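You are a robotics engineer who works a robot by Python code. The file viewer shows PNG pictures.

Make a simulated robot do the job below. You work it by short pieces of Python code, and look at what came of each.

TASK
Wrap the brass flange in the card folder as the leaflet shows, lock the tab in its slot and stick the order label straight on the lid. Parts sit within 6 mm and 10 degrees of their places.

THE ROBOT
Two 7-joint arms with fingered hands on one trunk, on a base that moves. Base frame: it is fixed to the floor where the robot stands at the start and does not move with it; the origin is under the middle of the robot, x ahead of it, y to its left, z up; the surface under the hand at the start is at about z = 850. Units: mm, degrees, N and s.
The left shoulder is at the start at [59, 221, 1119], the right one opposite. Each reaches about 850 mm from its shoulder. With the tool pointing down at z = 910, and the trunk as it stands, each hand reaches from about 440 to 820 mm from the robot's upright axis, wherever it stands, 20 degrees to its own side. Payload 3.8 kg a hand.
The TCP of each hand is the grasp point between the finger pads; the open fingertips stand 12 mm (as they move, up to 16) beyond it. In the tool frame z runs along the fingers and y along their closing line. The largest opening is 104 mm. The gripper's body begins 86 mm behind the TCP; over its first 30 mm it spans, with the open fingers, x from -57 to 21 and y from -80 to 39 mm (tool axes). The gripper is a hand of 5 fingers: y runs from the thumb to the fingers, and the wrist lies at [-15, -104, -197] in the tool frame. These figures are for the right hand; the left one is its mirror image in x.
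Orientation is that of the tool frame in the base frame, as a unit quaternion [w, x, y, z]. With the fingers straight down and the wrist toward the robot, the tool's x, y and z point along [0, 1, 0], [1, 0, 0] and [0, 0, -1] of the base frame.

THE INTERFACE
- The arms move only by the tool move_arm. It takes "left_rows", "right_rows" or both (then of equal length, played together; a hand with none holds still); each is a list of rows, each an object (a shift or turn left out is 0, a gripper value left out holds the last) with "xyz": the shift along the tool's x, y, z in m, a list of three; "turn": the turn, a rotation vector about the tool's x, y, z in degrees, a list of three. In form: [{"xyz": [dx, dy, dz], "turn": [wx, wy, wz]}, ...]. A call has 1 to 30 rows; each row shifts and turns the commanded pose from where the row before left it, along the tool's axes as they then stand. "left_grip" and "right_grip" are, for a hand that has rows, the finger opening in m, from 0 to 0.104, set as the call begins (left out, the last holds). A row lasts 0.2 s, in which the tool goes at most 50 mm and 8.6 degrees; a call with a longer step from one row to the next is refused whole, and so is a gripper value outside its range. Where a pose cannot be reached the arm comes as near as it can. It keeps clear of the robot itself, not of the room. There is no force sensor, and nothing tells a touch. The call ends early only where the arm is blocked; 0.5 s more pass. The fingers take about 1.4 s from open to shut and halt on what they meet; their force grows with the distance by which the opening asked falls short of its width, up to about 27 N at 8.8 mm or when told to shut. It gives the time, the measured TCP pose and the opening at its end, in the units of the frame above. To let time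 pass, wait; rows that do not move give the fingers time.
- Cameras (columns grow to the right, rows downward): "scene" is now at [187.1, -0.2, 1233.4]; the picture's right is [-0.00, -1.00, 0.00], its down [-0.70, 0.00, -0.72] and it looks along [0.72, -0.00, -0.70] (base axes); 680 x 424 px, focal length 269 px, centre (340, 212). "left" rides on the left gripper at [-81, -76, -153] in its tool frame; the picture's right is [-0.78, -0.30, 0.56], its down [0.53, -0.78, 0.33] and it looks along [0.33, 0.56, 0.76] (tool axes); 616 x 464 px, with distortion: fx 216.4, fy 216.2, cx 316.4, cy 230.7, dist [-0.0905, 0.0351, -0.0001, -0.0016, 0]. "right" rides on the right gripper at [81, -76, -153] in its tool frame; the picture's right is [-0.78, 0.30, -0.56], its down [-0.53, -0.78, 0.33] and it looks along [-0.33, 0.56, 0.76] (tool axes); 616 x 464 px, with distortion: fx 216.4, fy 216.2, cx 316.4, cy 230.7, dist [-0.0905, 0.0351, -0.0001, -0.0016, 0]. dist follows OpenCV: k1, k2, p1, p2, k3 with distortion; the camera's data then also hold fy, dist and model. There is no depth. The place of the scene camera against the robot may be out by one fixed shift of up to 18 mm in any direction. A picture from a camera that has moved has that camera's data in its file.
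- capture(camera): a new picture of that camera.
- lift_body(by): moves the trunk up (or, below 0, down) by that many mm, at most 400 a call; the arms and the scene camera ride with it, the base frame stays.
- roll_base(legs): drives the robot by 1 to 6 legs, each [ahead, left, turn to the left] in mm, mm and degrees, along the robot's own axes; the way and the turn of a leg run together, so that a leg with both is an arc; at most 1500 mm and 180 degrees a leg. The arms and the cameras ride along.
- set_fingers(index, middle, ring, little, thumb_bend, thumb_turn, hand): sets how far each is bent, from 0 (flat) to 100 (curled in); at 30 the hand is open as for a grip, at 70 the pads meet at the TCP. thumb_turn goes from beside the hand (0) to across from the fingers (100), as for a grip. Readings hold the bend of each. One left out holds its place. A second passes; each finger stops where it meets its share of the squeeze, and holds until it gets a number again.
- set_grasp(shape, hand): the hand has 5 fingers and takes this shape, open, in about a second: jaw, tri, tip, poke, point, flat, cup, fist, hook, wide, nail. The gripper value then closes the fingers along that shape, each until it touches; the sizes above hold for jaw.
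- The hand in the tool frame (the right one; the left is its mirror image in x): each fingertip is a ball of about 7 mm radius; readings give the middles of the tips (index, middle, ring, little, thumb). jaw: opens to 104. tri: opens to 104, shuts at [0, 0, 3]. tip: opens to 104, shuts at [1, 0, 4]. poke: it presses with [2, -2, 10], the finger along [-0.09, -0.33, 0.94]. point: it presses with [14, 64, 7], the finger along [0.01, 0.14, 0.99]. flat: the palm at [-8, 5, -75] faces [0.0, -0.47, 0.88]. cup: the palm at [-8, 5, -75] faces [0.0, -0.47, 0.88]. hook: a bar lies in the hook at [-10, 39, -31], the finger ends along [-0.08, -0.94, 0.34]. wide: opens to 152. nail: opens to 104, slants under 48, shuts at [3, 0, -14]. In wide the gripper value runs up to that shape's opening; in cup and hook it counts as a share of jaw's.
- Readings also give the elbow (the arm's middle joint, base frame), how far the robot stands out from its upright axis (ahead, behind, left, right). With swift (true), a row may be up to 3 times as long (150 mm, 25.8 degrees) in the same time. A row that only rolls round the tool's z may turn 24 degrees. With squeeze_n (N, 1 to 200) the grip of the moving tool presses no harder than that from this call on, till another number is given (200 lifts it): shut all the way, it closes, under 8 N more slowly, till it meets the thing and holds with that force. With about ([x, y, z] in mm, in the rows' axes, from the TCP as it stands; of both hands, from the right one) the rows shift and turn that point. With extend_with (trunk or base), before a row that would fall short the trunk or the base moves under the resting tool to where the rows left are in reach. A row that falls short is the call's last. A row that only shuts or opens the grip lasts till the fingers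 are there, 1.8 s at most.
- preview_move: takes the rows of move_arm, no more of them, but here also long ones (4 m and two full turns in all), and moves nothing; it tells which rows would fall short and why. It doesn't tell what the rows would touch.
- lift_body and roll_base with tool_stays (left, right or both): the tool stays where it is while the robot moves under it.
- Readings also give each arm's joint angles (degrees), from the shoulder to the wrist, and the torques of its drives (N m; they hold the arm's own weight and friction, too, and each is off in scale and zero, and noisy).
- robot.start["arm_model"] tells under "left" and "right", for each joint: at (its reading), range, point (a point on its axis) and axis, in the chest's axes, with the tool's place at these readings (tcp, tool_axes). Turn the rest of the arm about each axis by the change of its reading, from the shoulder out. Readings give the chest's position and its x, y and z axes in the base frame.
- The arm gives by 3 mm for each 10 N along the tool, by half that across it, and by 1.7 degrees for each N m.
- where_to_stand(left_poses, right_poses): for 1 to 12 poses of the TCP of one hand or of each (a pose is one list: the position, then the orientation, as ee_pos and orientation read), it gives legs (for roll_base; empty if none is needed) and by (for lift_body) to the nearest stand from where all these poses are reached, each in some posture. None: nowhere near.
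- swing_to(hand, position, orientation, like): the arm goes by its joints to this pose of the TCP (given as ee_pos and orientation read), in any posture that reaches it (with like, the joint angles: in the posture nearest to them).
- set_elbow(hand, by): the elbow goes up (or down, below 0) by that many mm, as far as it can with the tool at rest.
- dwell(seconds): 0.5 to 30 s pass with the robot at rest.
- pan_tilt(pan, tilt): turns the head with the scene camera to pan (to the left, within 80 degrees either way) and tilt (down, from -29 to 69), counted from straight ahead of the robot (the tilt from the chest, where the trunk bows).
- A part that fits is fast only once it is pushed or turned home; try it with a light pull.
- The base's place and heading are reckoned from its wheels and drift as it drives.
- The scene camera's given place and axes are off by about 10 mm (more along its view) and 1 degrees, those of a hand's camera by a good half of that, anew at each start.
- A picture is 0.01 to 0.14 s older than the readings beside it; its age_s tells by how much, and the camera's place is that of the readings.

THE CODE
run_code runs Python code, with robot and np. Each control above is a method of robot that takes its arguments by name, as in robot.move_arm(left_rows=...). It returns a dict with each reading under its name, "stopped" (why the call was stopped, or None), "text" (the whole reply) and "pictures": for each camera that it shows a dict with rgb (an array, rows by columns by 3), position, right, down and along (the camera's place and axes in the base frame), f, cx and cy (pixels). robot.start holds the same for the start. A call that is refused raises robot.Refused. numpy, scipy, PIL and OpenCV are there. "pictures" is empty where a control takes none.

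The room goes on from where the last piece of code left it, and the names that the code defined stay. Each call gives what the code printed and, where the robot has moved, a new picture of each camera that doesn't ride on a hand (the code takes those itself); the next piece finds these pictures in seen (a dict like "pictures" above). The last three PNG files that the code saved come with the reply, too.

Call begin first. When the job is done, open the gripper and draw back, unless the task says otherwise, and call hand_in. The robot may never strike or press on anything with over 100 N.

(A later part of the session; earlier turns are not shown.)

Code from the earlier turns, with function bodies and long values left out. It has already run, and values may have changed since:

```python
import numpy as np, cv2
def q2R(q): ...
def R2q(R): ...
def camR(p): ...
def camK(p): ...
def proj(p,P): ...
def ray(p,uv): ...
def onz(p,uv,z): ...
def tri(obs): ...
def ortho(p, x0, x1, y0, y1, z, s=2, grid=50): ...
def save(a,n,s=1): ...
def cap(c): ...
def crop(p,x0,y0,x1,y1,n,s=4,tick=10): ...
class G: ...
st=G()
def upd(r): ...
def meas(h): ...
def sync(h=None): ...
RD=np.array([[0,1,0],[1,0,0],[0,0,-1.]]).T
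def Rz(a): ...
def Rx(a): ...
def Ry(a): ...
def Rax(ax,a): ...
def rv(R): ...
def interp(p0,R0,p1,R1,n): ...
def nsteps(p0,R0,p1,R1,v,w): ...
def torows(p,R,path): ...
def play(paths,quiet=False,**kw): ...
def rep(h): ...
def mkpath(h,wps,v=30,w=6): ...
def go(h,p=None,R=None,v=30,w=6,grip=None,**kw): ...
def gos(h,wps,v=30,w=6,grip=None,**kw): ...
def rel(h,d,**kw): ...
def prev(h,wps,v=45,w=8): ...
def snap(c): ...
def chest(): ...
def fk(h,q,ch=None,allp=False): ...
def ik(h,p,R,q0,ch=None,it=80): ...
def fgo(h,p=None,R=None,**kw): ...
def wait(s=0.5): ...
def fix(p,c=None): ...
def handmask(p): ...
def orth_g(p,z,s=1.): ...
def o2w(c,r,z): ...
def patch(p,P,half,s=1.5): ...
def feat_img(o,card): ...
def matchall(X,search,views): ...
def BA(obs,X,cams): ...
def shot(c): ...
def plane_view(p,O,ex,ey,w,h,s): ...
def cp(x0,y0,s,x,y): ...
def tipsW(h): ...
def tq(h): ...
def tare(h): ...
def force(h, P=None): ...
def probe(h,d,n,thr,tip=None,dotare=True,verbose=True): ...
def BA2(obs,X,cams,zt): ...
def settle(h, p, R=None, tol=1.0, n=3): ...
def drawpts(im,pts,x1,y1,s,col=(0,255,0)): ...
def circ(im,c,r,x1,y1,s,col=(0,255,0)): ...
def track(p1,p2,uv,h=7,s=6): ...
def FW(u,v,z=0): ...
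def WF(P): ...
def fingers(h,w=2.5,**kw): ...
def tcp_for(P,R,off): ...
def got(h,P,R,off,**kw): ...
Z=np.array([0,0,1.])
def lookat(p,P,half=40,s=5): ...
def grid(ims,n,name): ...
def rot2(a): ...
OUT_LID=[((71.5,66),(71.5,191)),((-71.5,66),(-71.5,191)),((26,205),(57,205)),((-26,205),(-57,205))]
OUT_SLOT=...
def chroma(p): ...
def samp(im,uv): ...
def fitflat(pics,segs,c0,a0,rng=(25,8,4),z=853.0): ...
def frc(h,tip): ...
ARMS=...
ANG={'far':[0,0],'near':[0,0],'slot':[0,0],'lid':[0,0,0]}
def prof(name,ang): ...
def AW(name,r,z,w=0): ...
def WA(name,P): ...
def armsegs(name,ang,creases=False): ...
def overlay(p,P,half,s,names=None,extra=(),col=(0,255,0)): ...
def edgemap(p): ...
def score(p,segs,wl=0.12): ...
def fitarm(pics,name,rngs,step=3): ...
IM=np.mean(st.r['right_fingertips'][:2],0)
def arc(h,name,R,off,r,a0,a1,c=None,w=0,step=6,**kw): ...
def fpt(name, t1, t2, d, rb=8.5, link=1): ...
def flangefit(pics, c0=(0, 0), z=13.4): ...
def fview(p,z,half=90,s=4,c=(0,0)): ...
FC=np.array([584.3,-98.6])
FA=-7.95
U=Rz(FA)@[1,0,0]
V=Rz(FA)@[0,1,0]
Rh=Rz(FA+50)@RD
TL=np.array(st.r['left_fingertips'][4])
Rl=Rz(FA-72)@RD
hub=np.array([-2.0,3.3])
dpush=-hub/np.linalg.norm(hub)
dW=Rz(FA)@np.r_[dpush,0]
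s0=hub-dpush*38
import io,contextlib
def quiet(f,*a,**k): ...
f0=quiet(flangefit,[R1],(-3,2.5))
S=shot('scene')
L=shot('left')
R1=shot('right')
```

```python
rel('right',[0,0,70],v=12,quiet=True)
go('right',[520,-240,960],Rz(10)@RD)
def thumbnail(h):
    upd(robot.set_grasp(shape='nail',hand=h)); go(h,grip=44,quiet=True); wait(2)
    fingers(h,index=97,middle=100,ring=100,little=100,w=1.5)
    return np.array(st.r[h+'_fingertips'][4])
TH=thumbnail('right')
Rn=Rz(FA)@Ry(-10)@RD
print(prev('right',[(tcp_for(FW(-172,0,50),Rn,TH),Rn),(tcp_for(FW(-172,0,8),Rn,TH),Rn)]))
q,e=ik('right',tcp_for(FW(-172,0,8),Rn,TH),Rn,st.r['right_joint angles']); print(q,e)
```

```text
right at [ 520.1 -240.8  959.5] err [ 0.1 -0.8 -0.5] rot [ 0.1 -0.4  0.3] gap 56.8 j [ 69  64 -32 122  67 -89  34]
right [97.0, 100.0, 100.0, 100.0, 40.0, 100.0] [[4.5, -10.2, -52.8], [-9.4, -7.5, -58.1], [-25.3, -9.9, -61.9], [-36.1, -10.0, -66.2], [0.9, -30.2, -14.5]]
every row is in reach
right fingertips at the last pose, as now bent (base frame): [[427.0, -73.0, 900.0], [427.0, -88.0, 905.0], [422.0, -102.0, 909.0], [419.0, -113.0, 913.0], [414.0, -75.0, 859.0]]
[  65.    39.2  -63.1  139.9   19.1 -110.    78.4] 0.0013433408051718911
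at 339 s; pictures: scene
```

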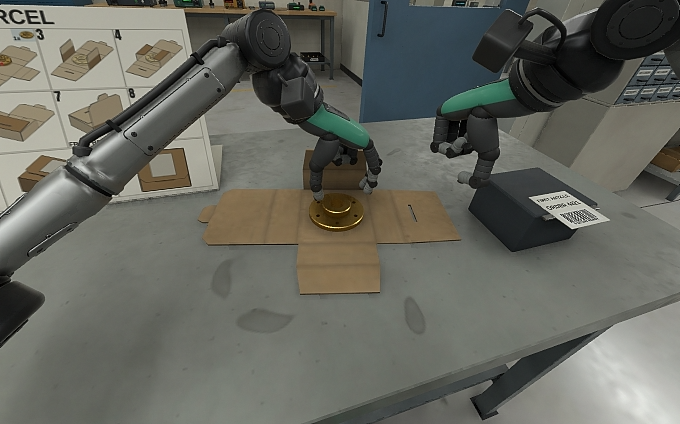

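```python
upd(robot.lift_body(by=60)); sync(); rep('left'); rep('right')
upd(robot.pan_tilt(pan=-10,tilt=34))
Rl=Rz(FA-72)@RD
go('left',FW(0,0,90),Rl,grip=19); wait(); print(st.r['left_fingertips'])
go('left',FW(0,0,45),Rl,v=10); settle('left',FW(0,0,45),tol=1.2)
probe('left',[0,0,-2],12,13,verbose=False); print(force('left'),WF(tipsW('left')))
got('right',FW(-173,0,60),Rn,TH); got('right',FW(-173,0,14),Rn,TH,v=10)
probe('right',[0,0,-1.2],10,1.8,tip=4)
F0=np.zeros(3)
```

```text
left at [ 579.6 -108.   965.6] err [0. 0. 0.] rot [0. 0. 0.] gap 65.4 j [ 77  -4 -39  61  61 -87 -34]
right at [ 520.8 -239.8 1019.2] err [0. 0. 0.] rot [0. 0. 0.] gap 28.4 j [ 61  55 -27 117  60 -93  30]
left at [581.4 -97.7 940.8] err [-2.9  0.9  0.5] rot [ 0.2  0.  -0.1] gap 19.9 j [ 75  -1 -42  62  64 -84 -36]
[[-9.4, 16.8, 4.2], [8.8, 16.6, 4.0], [25.5, -6.7, -55.3], [35.4, -8.1, -61.9], [0.5, -16.7, 3.6]]
left at [582.9 -97.6 896.7] err [-1.4  1.   1.4] rot [ 0.2  0.  -0.1] gap 17.3 j [ 71  -1 -43  61  62 -81 -38]
left settled [583.6 -98.8 894.7]
[ 1.  -0.9 13.1] [[ -4.5 -19.2  33. ]
 [ 14.4 -15.9  33.6]
 [ 20.2  13.   93.6]
 [ 30.4  17.6  99.8]
 [ -5.1  12.8  35.2]]
right at [444.  -81.4 900.9] err [-0.8 -1.4 -0.4] rot [-0.6  0.   0.4] gap 28.5 j [  52   36  -57  135   12 -107   70]
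right at [443.8 -79.6 855.5] err [-1.   0.4  0.2] rot [-0.5 -0.1  0.5] gap 28.5 j [  47   38  -61  133    7 -100   72]
cmd [444.8 -80.  854.1] e [-1.6 -1.2  0.8] tip [411.3 -76.  863.9] F [-1.2 -0.4  1.1]
cmd [444.8 -80.  852.9] e [-1.9 -0.2  0.3] tip [411.  -75.  862.2] F [-1.  -0.3  0.5]
cmd [444.8 -80.  851.7] e [-1.8 -0.4  0.1] tip [411.1 -75.3 860.8] F [-1.3 -0.4  1.1]
cmd [444.8 -80.  850.5] e [-1.1 -1.6  1. ] tip [411.8 -76.5 860.5] F [-0.2  0.2 -0.2]
cmd [444.8 -80.  849.3] e [-0.6 -2.  -0.5] tip [412.3 -76.8 857.8] F [-1.1 -0.1  0.9]
cmd [444.8 -80.  848.1] e [-1.3 -1.9  0.9] tip [411.6 -76.7 858. ] F [-0.6 -0.2  2.8]
at 357 s; pictures: scene
```

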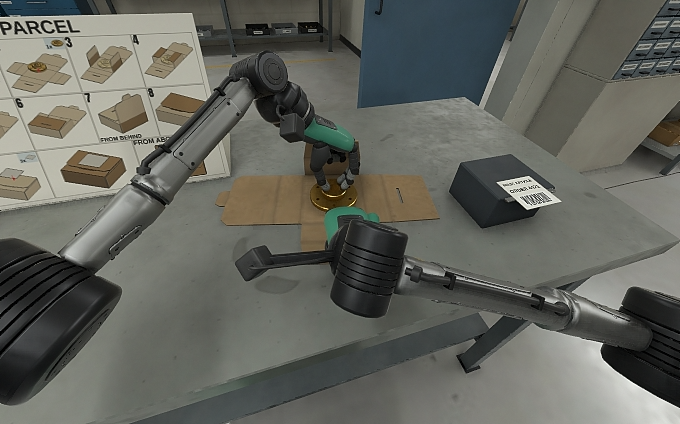

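```python
def peel(h,name,tip,Lr,angs,N=5.5,F0=np.zeros(3),approach=True,look=None):
    d=Rz(FA)@np.r_[ARMS[name][0],0]
    if approach:
        for i in range(12):
            rel(h,-d*(4 if i==0 else 1.6),quiet=True); T=tipsW(h); F=force(h,T[tip])-F0
            print(WA(name,T[tip]),F)
            if F@d>N-.7: break
        st.p0=st.cmd[h][0].copy(); st.dl=0
    ims=[]
    for th in angs:
        c,s=np.cos(np.radians(th)),np.sin(np.radians(th)); er=d*c+Z*s
        go(h,st.p0-d*Lr+er*(Lr-st.dl)+Z*1.5+(d-er)*4,quiet=True,v=3); T=tipsW(h); F=force(h,T[tip])-F0
        print(th,WA(name,T[tip]),F,'N',round(F@er,1),'dl',round(st.dl,1))
        st.dl+=np.clip((N-F@er)*0.35,-1,1.3)
        if look: ims.append(lookat(shot(look),T[tip]-d*20,70,3))
        if F@er<1.0: print('lost'); break
    if ims: grid(ims,4,'a.png')
peel('right','near',4,87,[3,6,10,14,18,22,26,30],F0=np.array([-.8,-.3,.6]),look='right')
```

```text
[171.3   7.1   2.7] [-0.2  0.7  1.5]
[169.    8.6   0.8] [-0.3 -0.3  1.8]
[166.4   7.5   2.1] [-0.5  0.6  1.7]
[165.    6.9   2.6] [0.4 0.3 0.4]
[165.5   7.2   2.1] [-0.9  0.6  0.9]
[165.1   7.8   0.2] [-3.2  0.2  1. ]
[165.    7.5   0.2] [-5.9  1.   2. ]
3 [163.7  11.4   0.8] [-4.8  1.4 -1.7] N 4.9 dl 0
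6 [163.4  15.8   1.2] [-5.7  2.1 -2. ] N 5.7 dl 0.2
10 [163.4  21.8   1.4] [-8.2  0.4 -0.9] N 7.9 dl 0.2
14 [161.8  27.9   0.9] [-5.  -0.4 -0.8] N 4.6 dl -0.7
18 [160.5  33.9   1.5] [-5.3  0.6 -1.1] N 4.8 dl -0.4
22 [158.2  39.6   2. ] [-5.7  1.2 -1. ] N 5.0 dl -0.1
26 [156.3  45.7   2.6] [-6.2  1.3  0.5] N 5.9 dl 0.0
30 [151.8  50.6   0.4] [-6.9  0.   1.2] N 6.5 dl -0.1
at 368 s; pictures: scene, a.png
```

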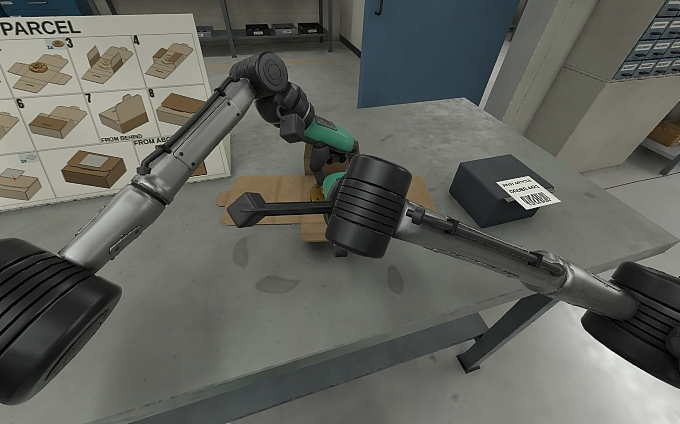

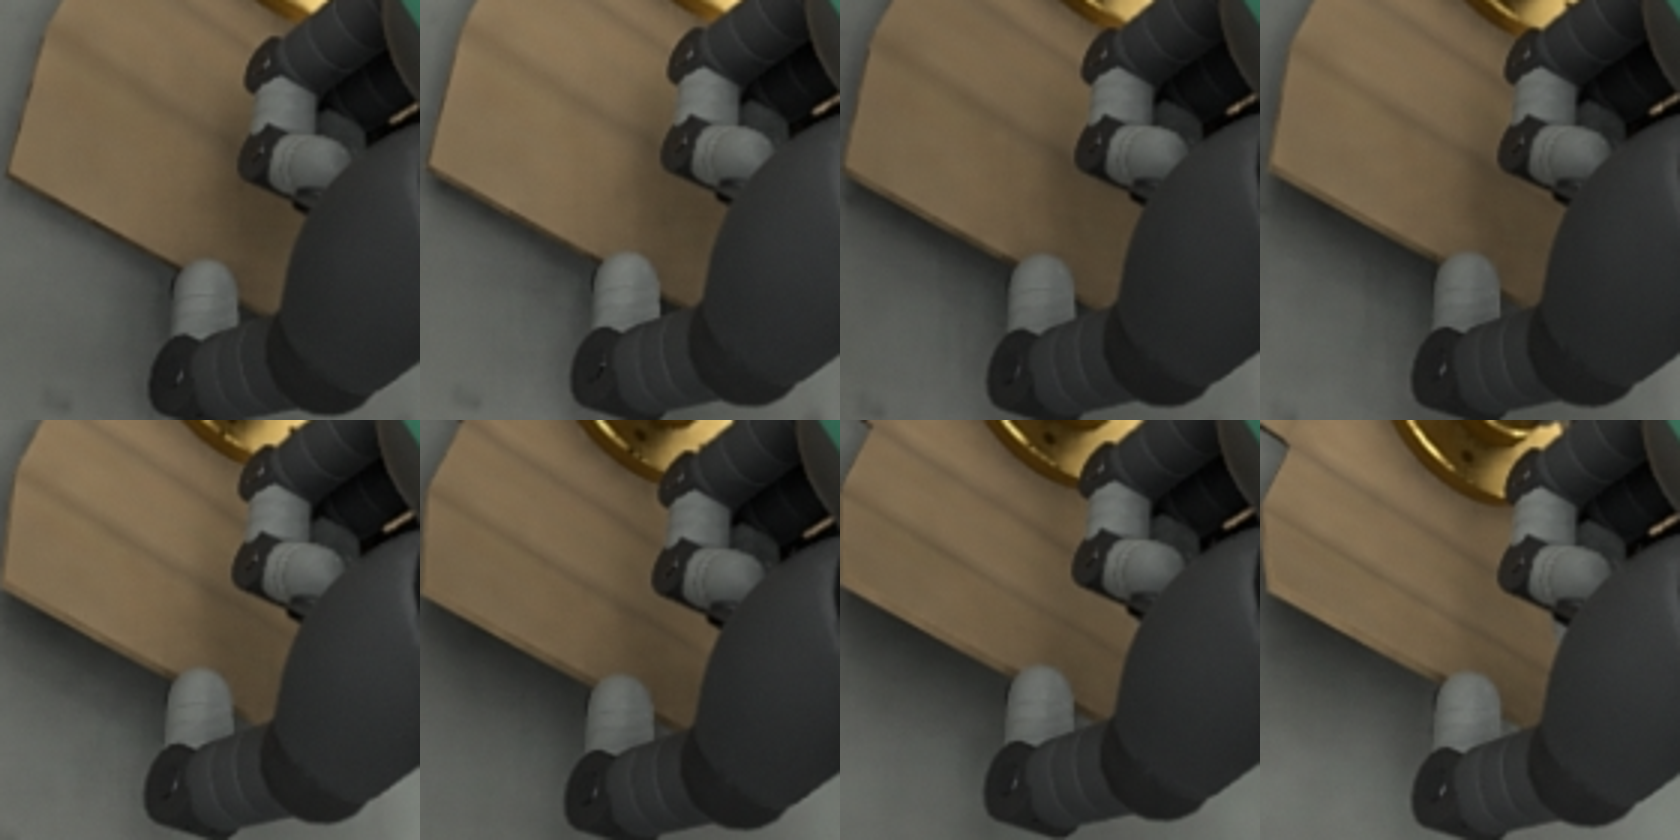

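```python
peel('right','near',4,87,[34,38,42],F0=np.array([-.8,-.3,.6]),approach=False)
got('right',AW('near',172,62),Rn,TH,v=4)
got('right',AW('near',178,45),Rn,TH,v=8)
S=shot('scene'); L=shot('left'); R1=shot('right')
FC,FA=fitflat([S,R1,L],OUT_LID+OUT_SLOT,FC,FA,rng=(6,4))
fitarm([R1,L],'near',[(0,40),(-4,20)],2)
grid([overlay(R1,FW(-110,20,10),120,3),overlay(L,FW(-90,0,10),120,3)],2,'a.png')
```

```text
34 [146.4  56.5   1.9] [-5.7 -0.1  1.1] N 5.3 dl -0.4
38 [145.   61.5   1.6] [-5.4  0.7  0.9] N 4.8 dl -0.4
42 [142.1  66.4   0.1] [-5.2  0.3  1.4] N 4.8 dl -0.1
right at [445.4 -82.1 903.1] err [-0.4 -1.9 -0.2] rot [-0.4 -0.  -0.1] gap 28.6 j [  52   36  -57  135   13 -107   70]
right at [438.9 -79.6 885.6] err [-0.9 -0.3 -0.7] rot [-0.4  0.   0. ] gap 28.6 j [  50   36  -59  135   10 -106   72]
folder [583.4 -98.5] -7.87 n 95 med 0.38
near [6.8, 5.6] score 13.84 profile [ 71.5   1.6 114.2   6.7 157.2  16.1]
at 373 s; pictures: scene, a.png
```

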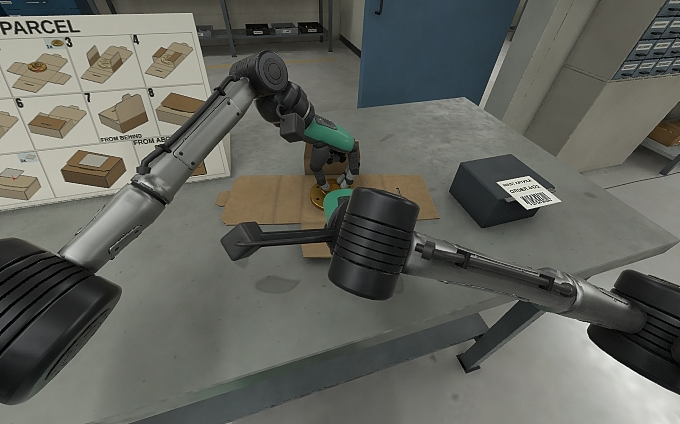

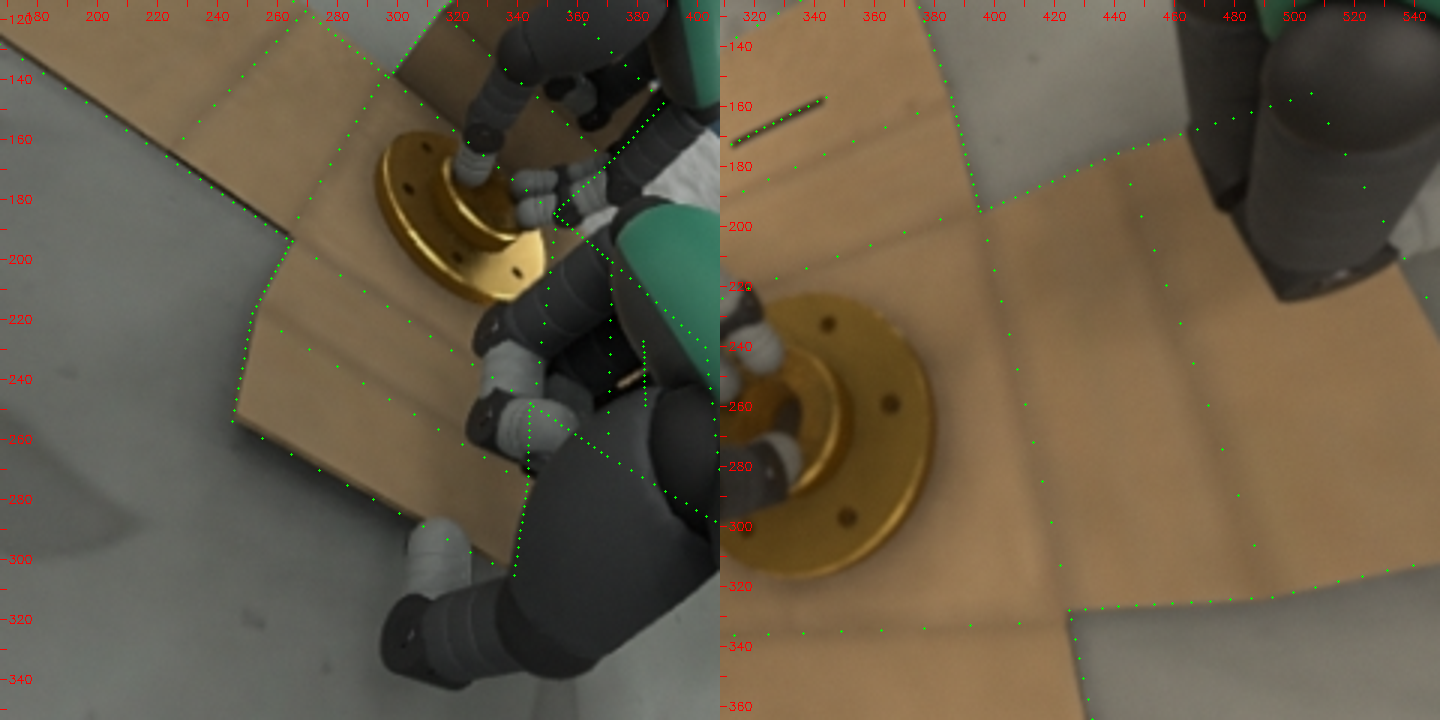

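```python
rel('left',[0,0,75],v=12,quiet=True)
sync('left'); go('left',[600,130,960],Rz(-40)@RD)
sync('right')
got('right',AW('near',174,14),Rn,TH,v=8)
probe('right',[0,0,-1.3],8,1.5,tip=4,verbose=False); rel('right',[0,0,1.2],quiet=True)
print(WA('near',tipsW('right')[4]))
rel('right',U*24,v=4,quiet=True); print(WA('near',tipsW('right')[4]),force('right',tipsW('right')[4]))
arc('right','near',Rn,TH,(79,76),6,30)
S=shot('scene'); L=shot('left'); R1=shot('right')
fitarm([R1,L],'near',[(15,50),(-4,24)],3)
grid([overlay(R1,FW(-110,20,30),120,3),overlay(L,FW(-90,0,30),90,4)],2,'a.png')
```

```text
left at [599.  129.9 960.1] err [-1.  -0.1  0.1] rot [-0.3 -0.1  0.2] gap 21.0 j [ 62  29 -30  93  56 -87  -4]
right at [441.4 -79.4 855.9] err [-1.4  0.7  0.6] rot [ 0.1 -0.  -0. ] gap 28.6 j [  47   38  -61  133    6 -101   73]
[175.   13.6  -2.1]
[149.1  13.5   0.2] [-0.8 -0.7 -0.4]
near [33.8, 6.0] score 9.52 profile [ 71.5   1.6 107.2  25.5 141.   53.7]
at 383 s; pictures: scene, a.png
```

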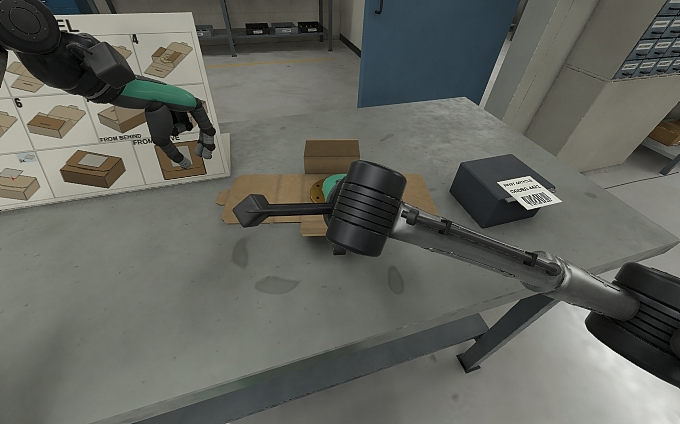

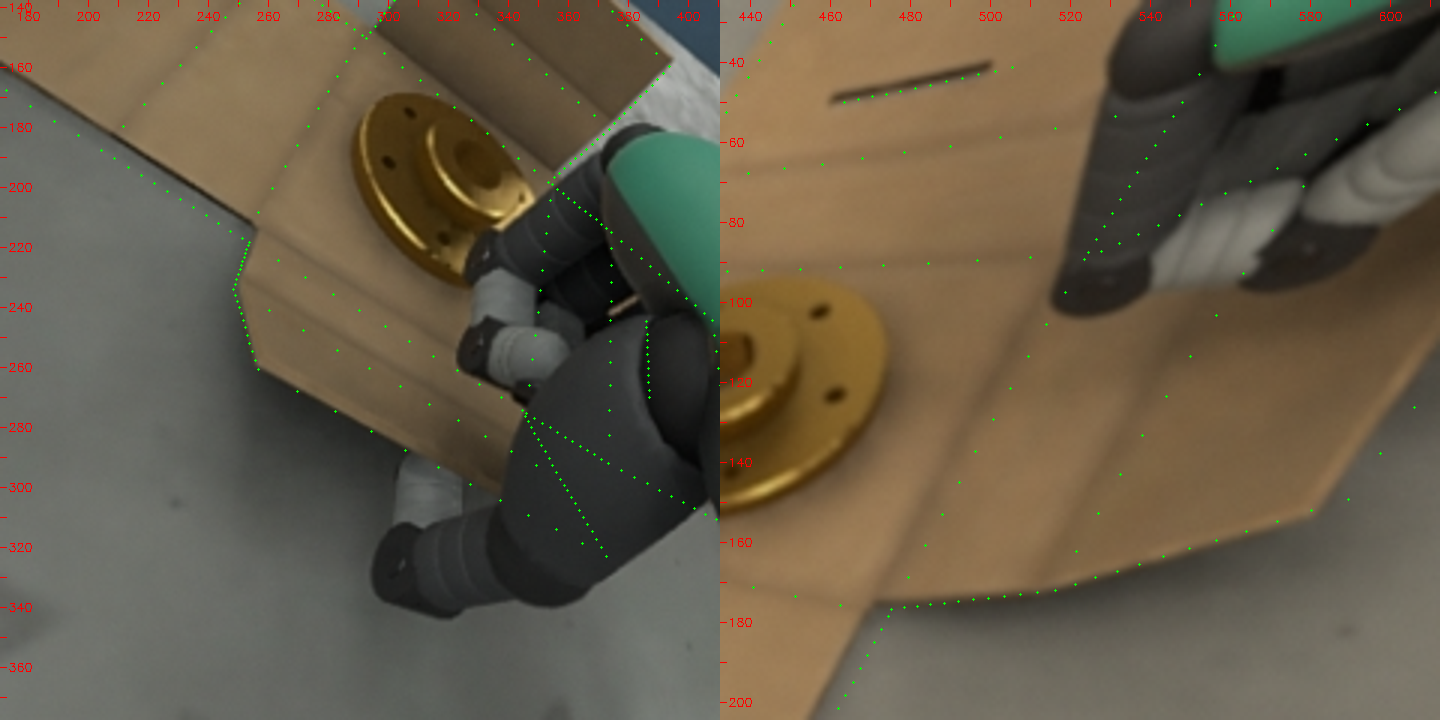

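```python
def refit(pics,segs=None,rng=(10,6,4)):
    global FC,FA,U,V
    FC,FA=fitflat(pics,OUT_LID+OUT_SLOT if segs is None else segs,FC,FA,rng=rng); U=Rz(FA)@[1,0,0]; V=Rz(FA)@[0,1,0]
refit([S,R1,L])
go('left',[570,130,960],Rz(-50)@RD,quiet=True)
P=WA('near',tipsW('right')[4]); print(P)
arc('right','near',Rn,TH,(76,72),33,60)
arc('right','near',Rn,TH,72,60,85)
S=shot('scene'); L=shot('left'); R1=shot('right'); refit([S,R1,L])
fitarm([R1,L],'near',[(66,100),(0,30)],3); print(WA('near',tipsW('right')[4]))
grid([overlay(R1,FW(-70,20,50),120,3),overlay(L,FW(-60,0,40),90,4)],2,'a.png')
```

```text
folder [588.4 -99.2] -7.88 n 91 med 0.43
[144.1  38.7   0.2]
folder [586.8 -98.8] -7.99 n 113 med 0.75
near [69.4, 1.0] score 13.44 profile [ 71.5   1.6  86.6  41.9 101.4  83.3]
[76.9 74.5 -1.4]
at 386 s; pictures: scene, a.png
```

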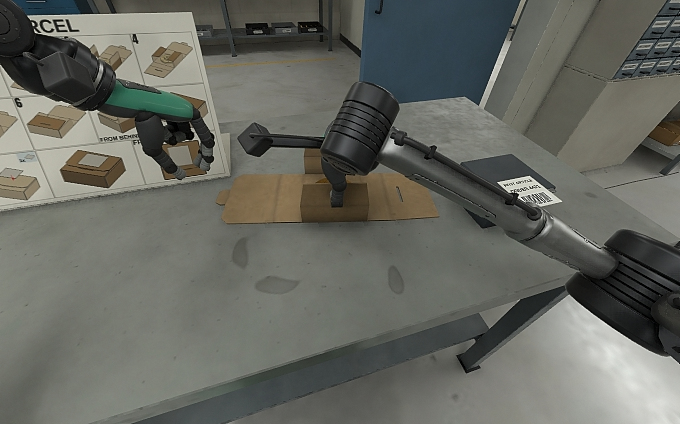

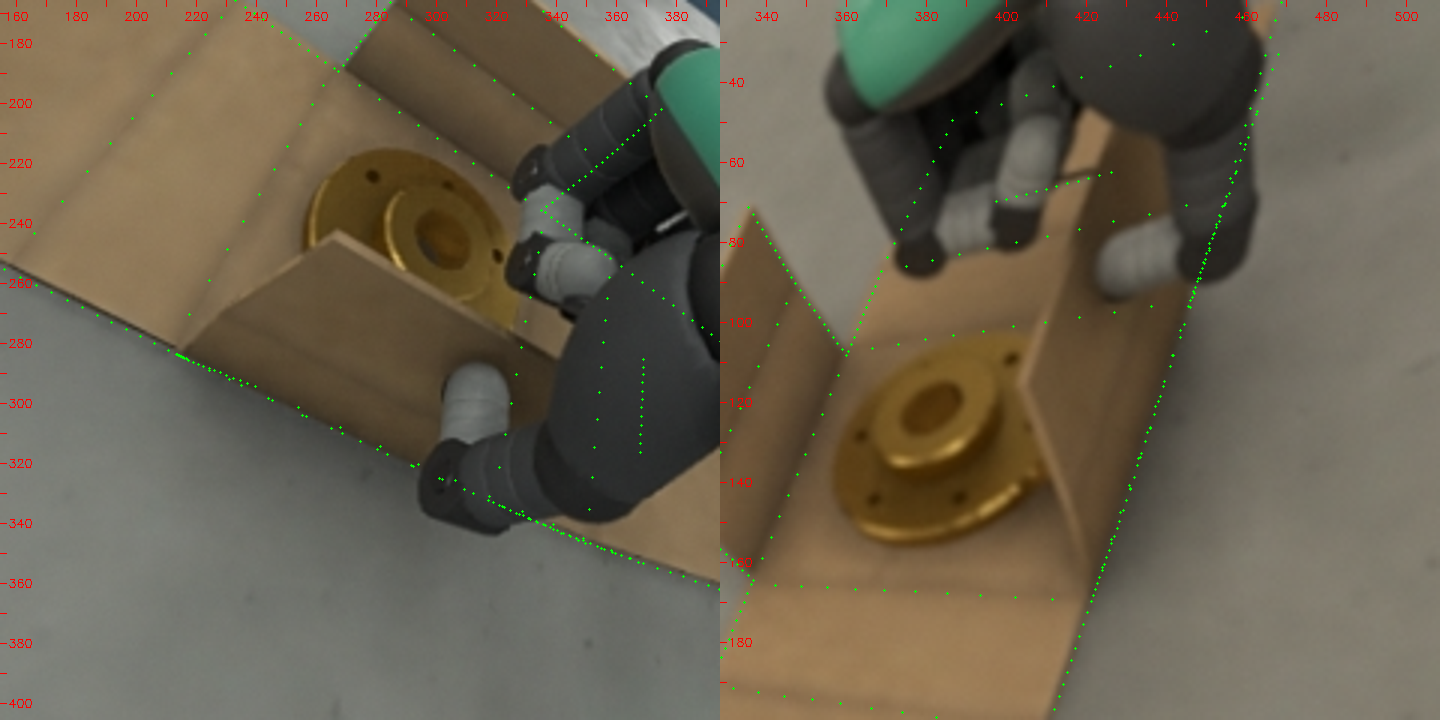

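```python
Rn0=Rz(FA)@Ry(-5)@RD
wps=[(97,16,30,Rn),(110,22,29,Rn),(118,27,28,Rn0),(125,32,27,Rn0)]
gos('right',[(tcp_for(AW('near',*fpt('near',t1,t2,d,10)),R,TH),R) for t1,t2,d,R in wps],v=7,w=3)
print(WA('near',tipsW('right')[4]),fpt('near',125,32,27,10))
S=shot('scene'); L=shot('left'); R1=shot('right'); refit([S,R1,L],rng=(6,4))
def score(p,segs,wl=0.3):
    em=edgemap(p); A=np.array([s[0] for s in segs]); B=np.array([s[1] for s in segs])
    t=np.linspace(.06,.94,12); Q=A[:,None]+(B-A)[:,None]*t[None,:,None]
    uv=proj(p,Q.reshape(-1,3)).reshape(len(segs),-1,2); d=np.gradient(uv,axis=1); d/=np.linalg.norm(d,axis=2)[:,:,None]+1e-9
    uv=uv.reshape(-1,2); d=d.reshape(-1,2); v=[samp(e,uv) for e in em]
    g=np.minimum(abs(-v[0]*d[:,1]+v[1]*d[:,0])+wl*abs(-v[2]*d[:,1]+v[3]*d[:,0]),.025)
    return float((g.reshape(len(segs),-1).mean(1)*np.linalg.norm(B-A,axis=1)).sum())
fitarm([S,R1,L],'near',[(111,135),(15,48)],3)
a=[overlay(R1,FW(-40,20,50),120,2.5),overlay(L,FW(-30,0,40),75,4)]
gos('right',[(tcp_for(AW('near',*p),Rn0,TH),Rn0) for p in [(45,68),(70,76),(110,80),(125,125)]],v=10)
go('right',[580,-230,1000],RD)
S=shot('scene'); L=shot('left'); R1=shot('right'); refit([S,R1,L],rng=(6,4))
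fitarm([S,R1,L],'near',[(75,105),(0,30)],3); fitarm([S,R1,L],'far',[(75,105),(0,30)],3)
a+=[overlay(R1,FW(0,0,50),120,2.5),overlay(L,FW(0,0,40),100,3)]
grid(a,2,'a.png')
```

```text
right at [591.3 -99.1 896. ] err [-0.8  1.4  0.9] rot [ 0. -0.  0.] gap 28.5 j [ 62  29 -51 103  23 -91  57]
[27.  58.6 -1.1] [25.9 56.6]
folder [586.9 -99.4] -7.87 n 136 med 0.88
near [135.8, 11.8] score 12.51 profile [71.5  1.6 40.7 31.6  3.5 55.2]
right at [494.6 -86.7 962.5] err [ 0.6  0.9 -1. ] rot [ 0.1 -0.1 -0. ] gap 28.5 j [  62   31  -48  124   26 -110   63]
right at [ 581.3 -229.2 1000. ] err [1.3 0.8 0. ] rot [-0.   0.   0.2] gap 28.5 j [ 65  44 -33 104  47 -95  34]
folder [586.9 -99.2] -7.78 n 132 med 0.54
near [85.8, 5.4] score 20.22 profile [71.5  1.6 74.6 44.5 73.7 88.5]
far [81.4, 21.4] score 20.82 profile [71.5  1.6 77.9 44.1 68.2 87. ]
at 394 s; pictures: scene, a.png
```

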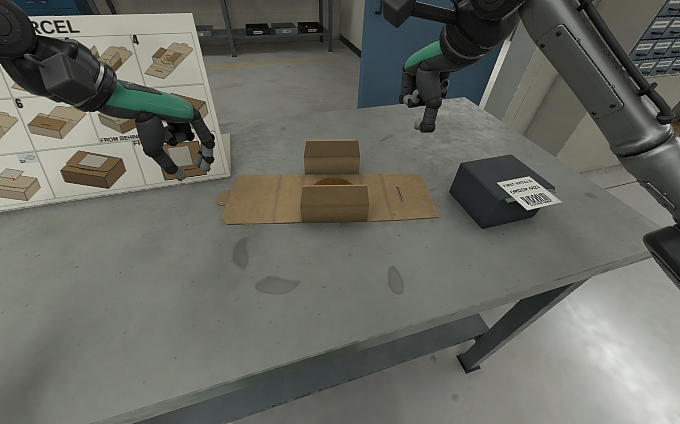

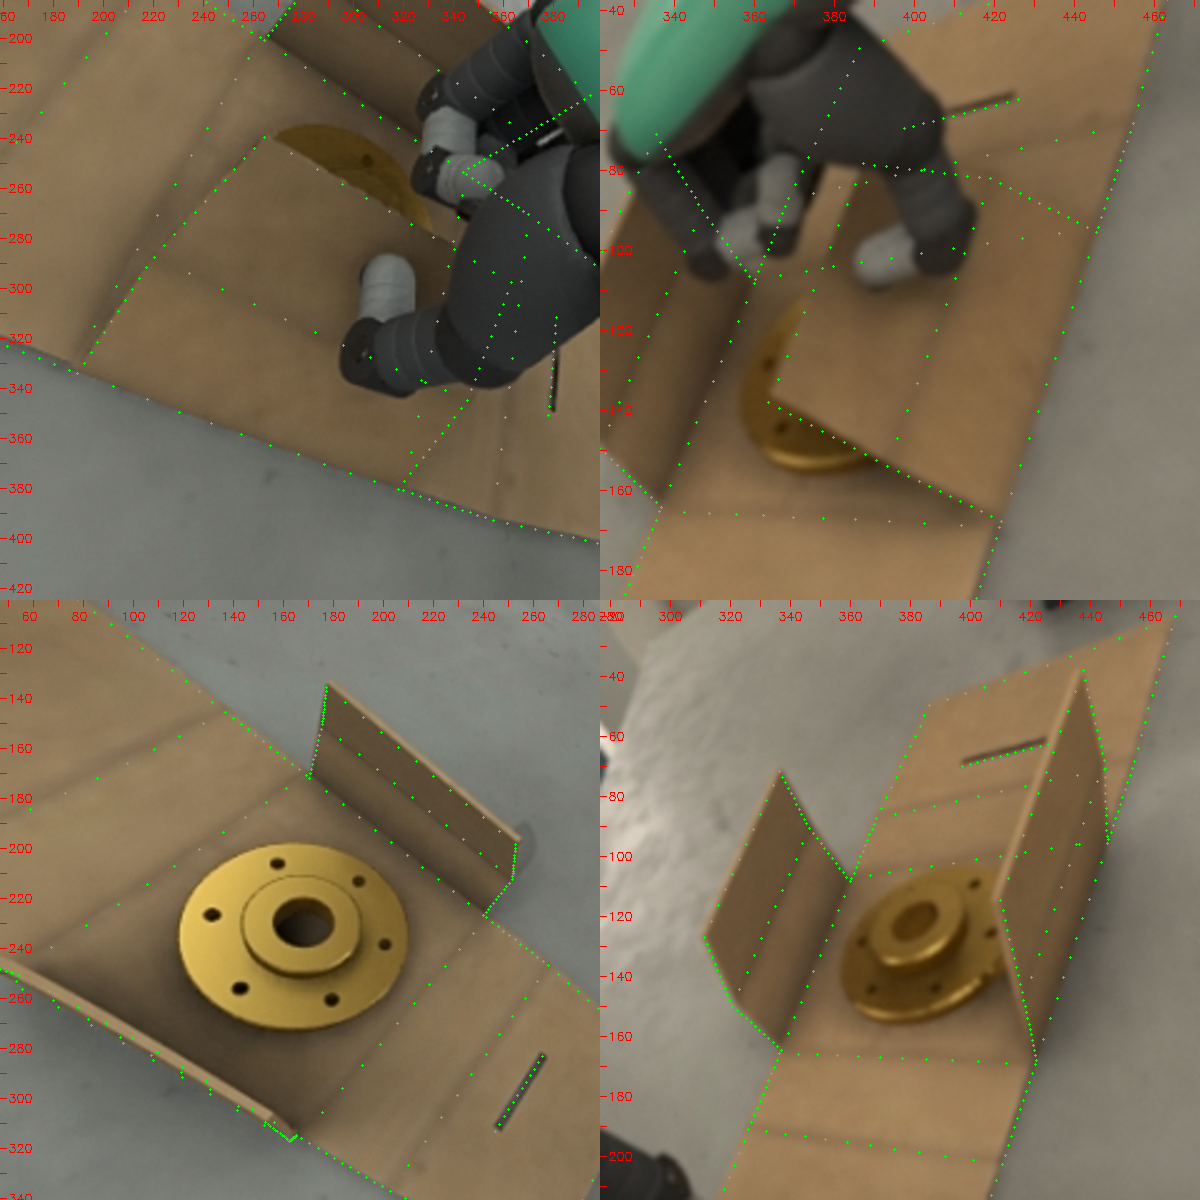

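```python
upd(robot.set_grasp(shape='hook',hand='right')); wait(2)
fingers('right',index=52,middle=52,ring=100,little=100,w=1.5)
IM=np.mean(st.r['right_fingertips'][:2],0)
Rf2=Rz(FA)@RD
sync('right')
gos('right',[(tcp_for(AW('far',105,135),Rf2,IM),Rf2),(tcp_for(AW('far',100,84),Rf2,IM),Rf2)],v=20)
def foldpath(h,name,R,off,wps,rb=8.5,w=0,v=5):
    gos(h,[(tcp_for(AW(name,*fpt(name,t1,t2,d,rb),w),R,off),R) for t1,t2,d in wps],v=v,quiet=True)
def views(name,rngs,P=None,st_=3):
    global S,L,R1
    S=shot('scene'); L=shot('left'); R1=shot('right')
    fitarm([S,R1,L],name,rngs,st_); P=FW(0,0,35) if P is None else P
    return [overlay(R1,P,110,2,[name]),overlay(L,P,55,4,[name])]
a=[]
foldpath('right','far',Rf2,IM,[(84,18,33),(100,27,35),(112,34,36),(120,42,36)])
print(WA('far',tipsW('right')[:2].mean(0)),fpt('far',120,42,36)); a+=views('far',[(108,135),(24,60)],FW(30,0,35))
foldpath('right','far',Rf2,IM,[(118,52,36),(116,62,36)])
print(WA('far',tipsW('right')[:2].mean(0)),fpt('far',116,62,36)); a+=views('far',[(102,135),(39,78)],FW(30,0,35))
grid(a,2,'a.png')
```

```text
right [52.0, 52.0, 100.0, 100.0, 75.0, 13.0] [[5.9, 29.5, 4.0], [-11.0, 30.0, 4.5], [-23.8, -9.3, -63.5], [-38.0, -9.3, -67.1], [49.2, 48.6, -42.5]]
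right at [ 654.1 -106.2  938.3] err [-2.7 -0.  -0.2] rot [ 0.3  0.2 -0.1] gap 50.4 j [ 72  21 -48  83  30 -90  47]
[18.4 58.5  0.6] [18.4 58. ]
far [126.0, 32.6] score 17.4 profile [71.5  1.6 46.2 36.4  5.3 52.4]
[16.3 50.7 -0.6] [17. 50.]
far [127.8, 41.4] score 15.61 profile [71.5  1.6 45.1 35.6  1.9 43.8]
at 408 s; pictures: scene, a.png
```

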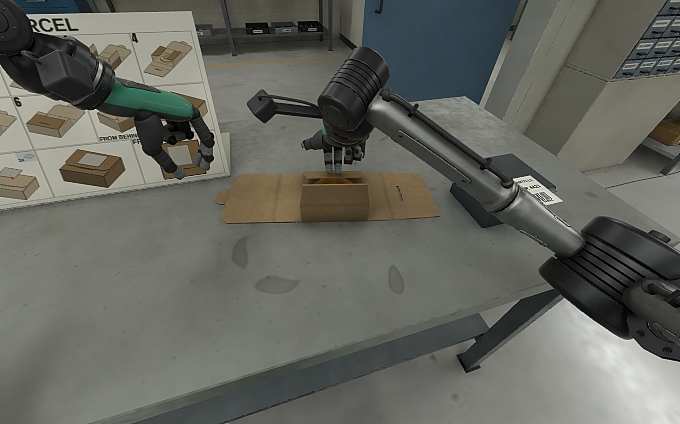

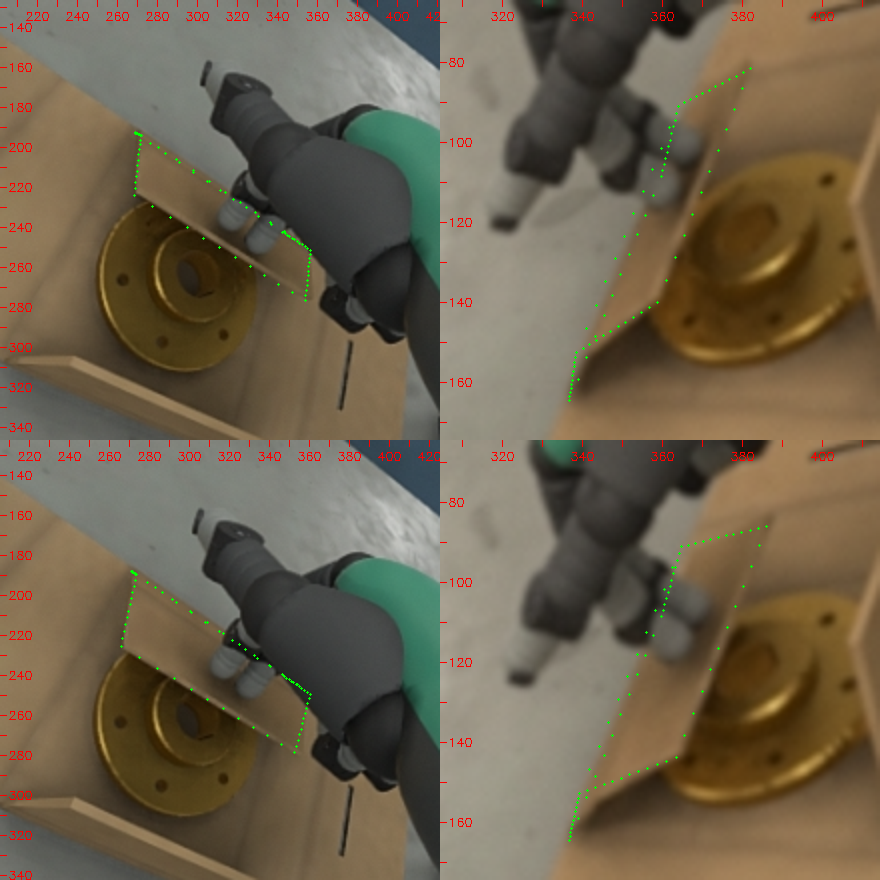

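```python
gos('right',[(tcp_for(AW('far',*p),Rf2,IM),Rf2) for p in [(25,62),(45,74),(70,82),(92,86),(92,110),(62,110)]],v=8,quiet=True)
go('right',tcp_for(AW('far',58,103,25),Rf2,IM),Rf2,quiet=True)
S=shot('scene'); L=shot('left'); R1=shot('right'); refit([S,R1,L],rng=(6,4))
fitarm([S,R1,L],'far',[(75,99),(12,42)],3)
T=tipsW('right'); print(WA('far',T[0]),WA('far',T[1]))
grid([overlay(R1,FW(60,20,80),75,6,['far'],T[:2]),overlay(L,FW(60,20,70),50,9,['far'],T[:2])],2,'a.png')
```

```text
folder [587.  -99.4] -7.92 n 133 med 0.78
far [94.6, 19.0] score 20.79 profile [71.5  1.6 68.1 44.5 50.4 84.8]
[ 58.2 104.2  34.3] [ 57.7 103.7  18. ]
at 413 s; pictures: scene, a.png
```

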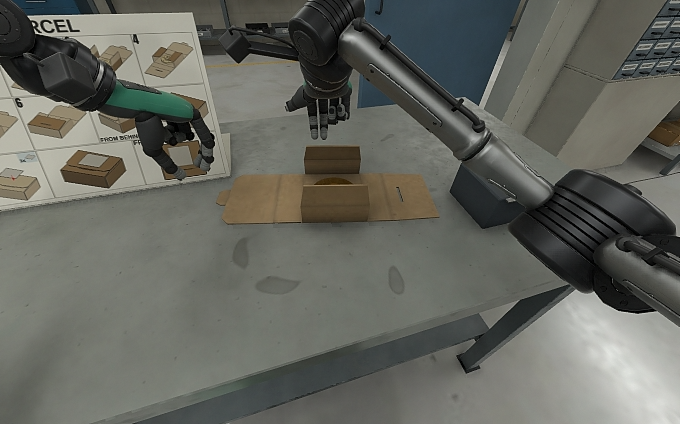

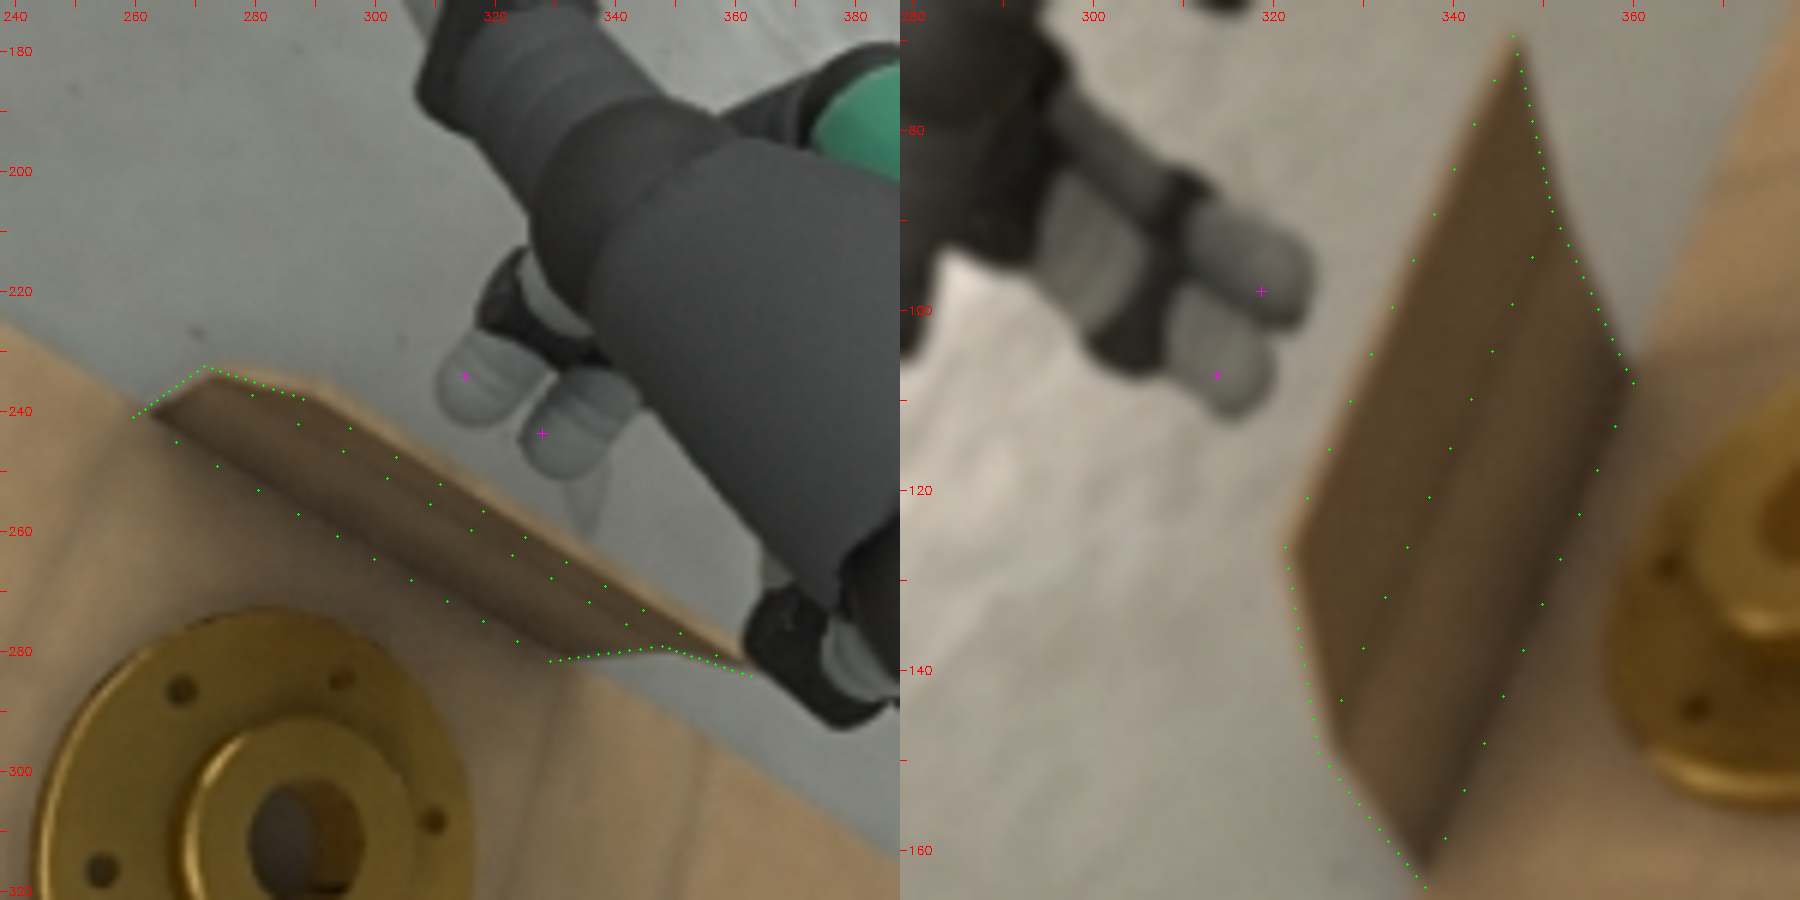

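```python
def cpt(name,t1,t2,a,rb=7,push=0):
    P=prof(name,[t1,t2]); t=np.radians(t1+t2); a=np.radians(a)
    return P[2]+1.5*np.array([np.sin(t),-np.cos(t)])+(rb-push)*np.array([-np.cos(a),np.sin(a)])
def tipgo(h,name,R,off,rz,w,**kw): return go(h,tcp_for(AW(name,rz[0],rz[1],w),R,off),R,quiet=True,**kw)
def tipnow(h,name,idx): return WA(name,tipsW(h)[idx].reshape(-1,3).mean(0))
ax=np.array([np.cos(np.radians(113)),np.sin(np.radians(113))]); seat=np.array([50.5,91.4])
tipgo('right','far',Rf2,IM,seat+ax*6,26,v=5)
e=seat+ax*6-tipnow('right','far',[0,1])[:2]; print('err',e); rel('right',U*e[0]+Z*e[1],quiet=True); bias=e.copy()
tare('right')
for i in range(8):
    rel('right',-(U*ax[0]+Z*ax[1])*1.4,quiet=True); F=force('right',tipsW('right')[0]); print(tipnow('right','far',[0,1]),F)
    if F[2]>2: break
a=views('far',[(85,112),(9,42)],FW(50,10,60))
for t1,t2,aa in [(97,32,62),(97,45,57)]:
    tipgo('right','far',Rf2,IM,cpt('far',t1,t2,aa,push=1.5)+[1.2,0],26,v=2.5)
    print(tipnow('right','far',[0,1]),cpt('far',t1,t2,aa),force('right',tipsW('right')[0]))
    a+=views('far',[(85,121),(t2-21,t2+15)],FW(40,10,55))
grid(a,4,'a.png')
```

```text
err [ 1.  -0.6]
[47.6 95.5 25.7] [-0.7 -0.1  0.4]
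[49.2 96.1 25.3] [-0.3 -0.1  0.3]
[49.6 93.7 25.4] [ 0.7  0.2 -0.3]
[50.3 92.1 26. ] [-0.2 -0.3  1. ]
[49.8 91.6 26.8] [-1.4 -0.4  3.3]
far [97.8, 13.0] score 20.58 profile [71.5  1.6 65.7 44.2 50.  85.3]
[34.6 85.9 25.1] [36.4 85.6] [-0.8  0.5  2.7]
far [107.2, 18.0] score 20.07 profile [71.5  1.6 58.8 42.7 33.4 78.6]
[29.2 81.4 26. ] [28.7 78.4] [-2.6  1.6  5. ]
far [106.0, 31.2] score 19.39 profile [71.5  1.6 59.6 42.9 27.4 72.8]
at 420 s; pictures: scene, a.png
```

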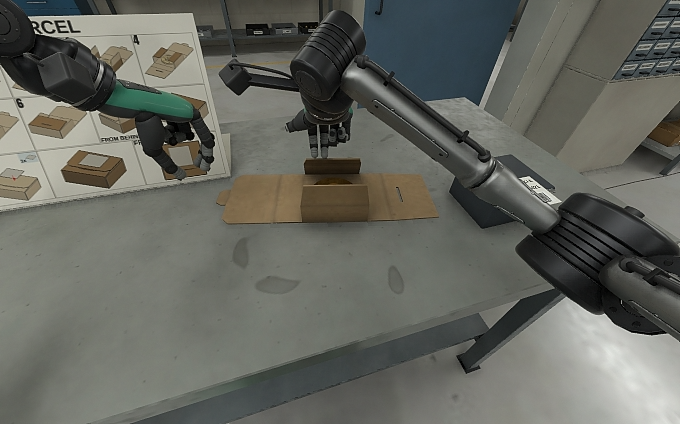

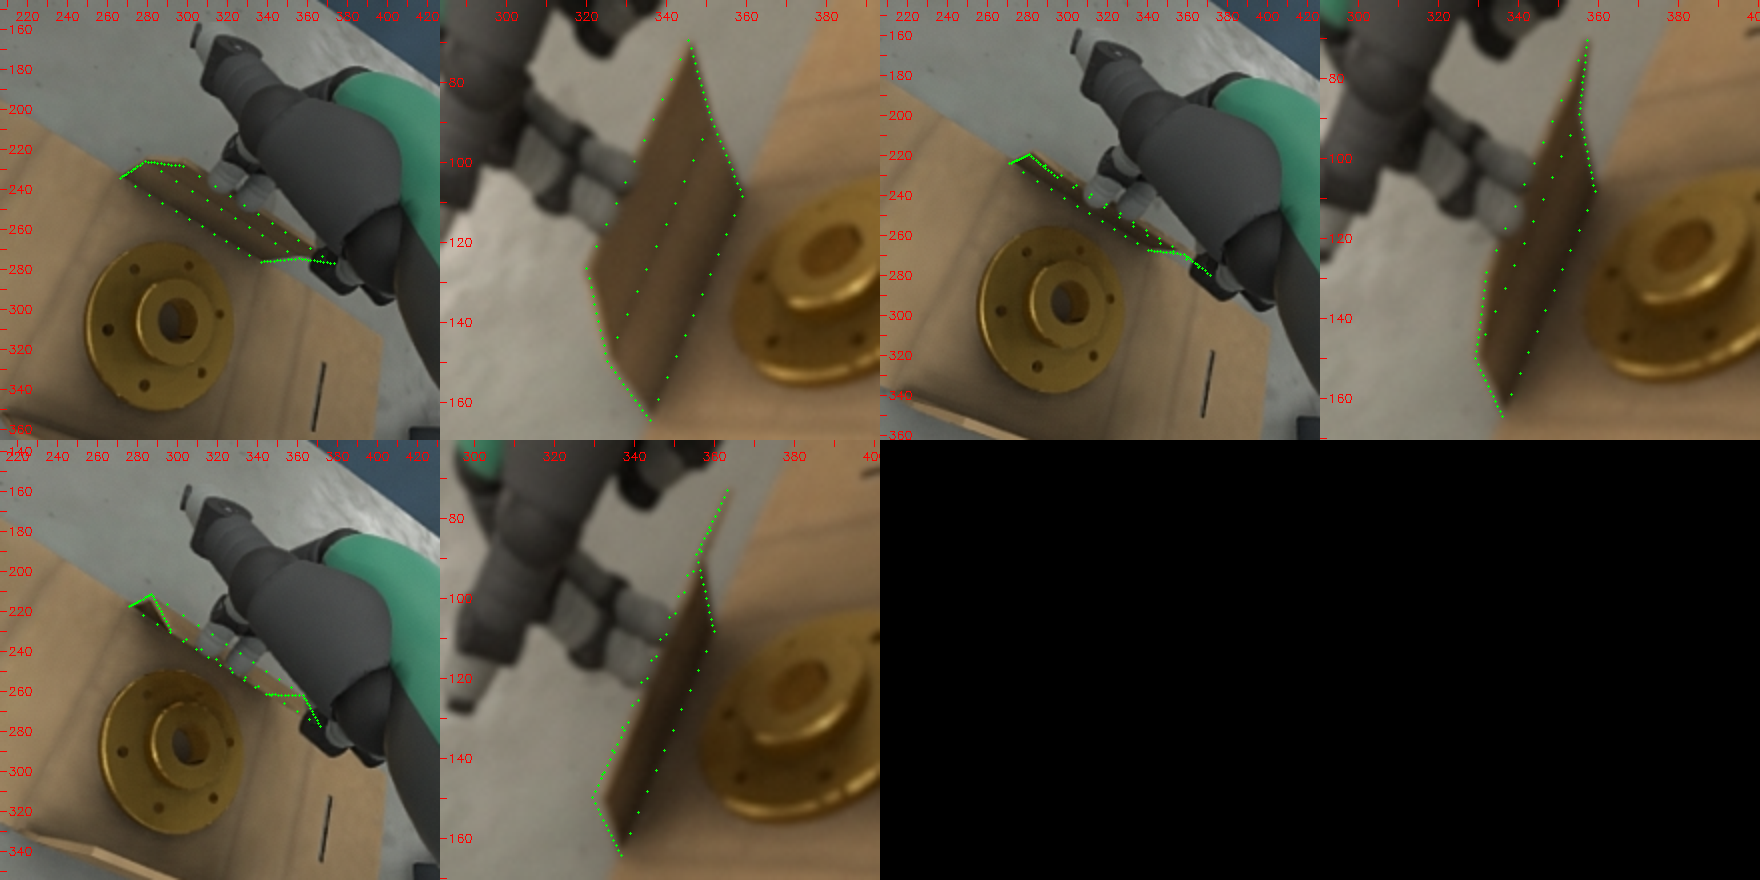

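```python
a=[]
def edgego(h,name,R,off,t1,t2,o,w,idx,v=3):
    P=prof(name,[t1,t2])[2]+o; tipgo(h,name,R,off,P,w,v=v)
    print((t1,t2),tipnow(h,name,idx),P,force(h,tipsW(h)[idx[0]]))
for t1,t2 in [(103,50),(101,64),(99,78),(97,90)]:
    edgego('right','far',Rf2,IM,t1,t2,np.array([2.5,6]),26,[0,1])
    a+=views('far',[(88,130),(t2-30,t2+9)],FW(40,10,45))
    if ANG['far'][0]>118: break
grid(a,4,'a.png')
```

```text
(103, 50) [25.1 71.  23.9] [25.1 69.5] [-3.4  0.9  5.2]
far [110.6, 32.2] score 18.18 profile [71.5  1.6 56.4 41.9 21.3 68.5]
(101, 64) [23.  63.7 24.6] [23.3 61.2] [0.2 0.5 1.6]
far [119.2, 34.6] score 17.61 profile [71.5  1.6 50.5 39.1 11.  58.6]
at 423 s; pictures: scene, a.png
```

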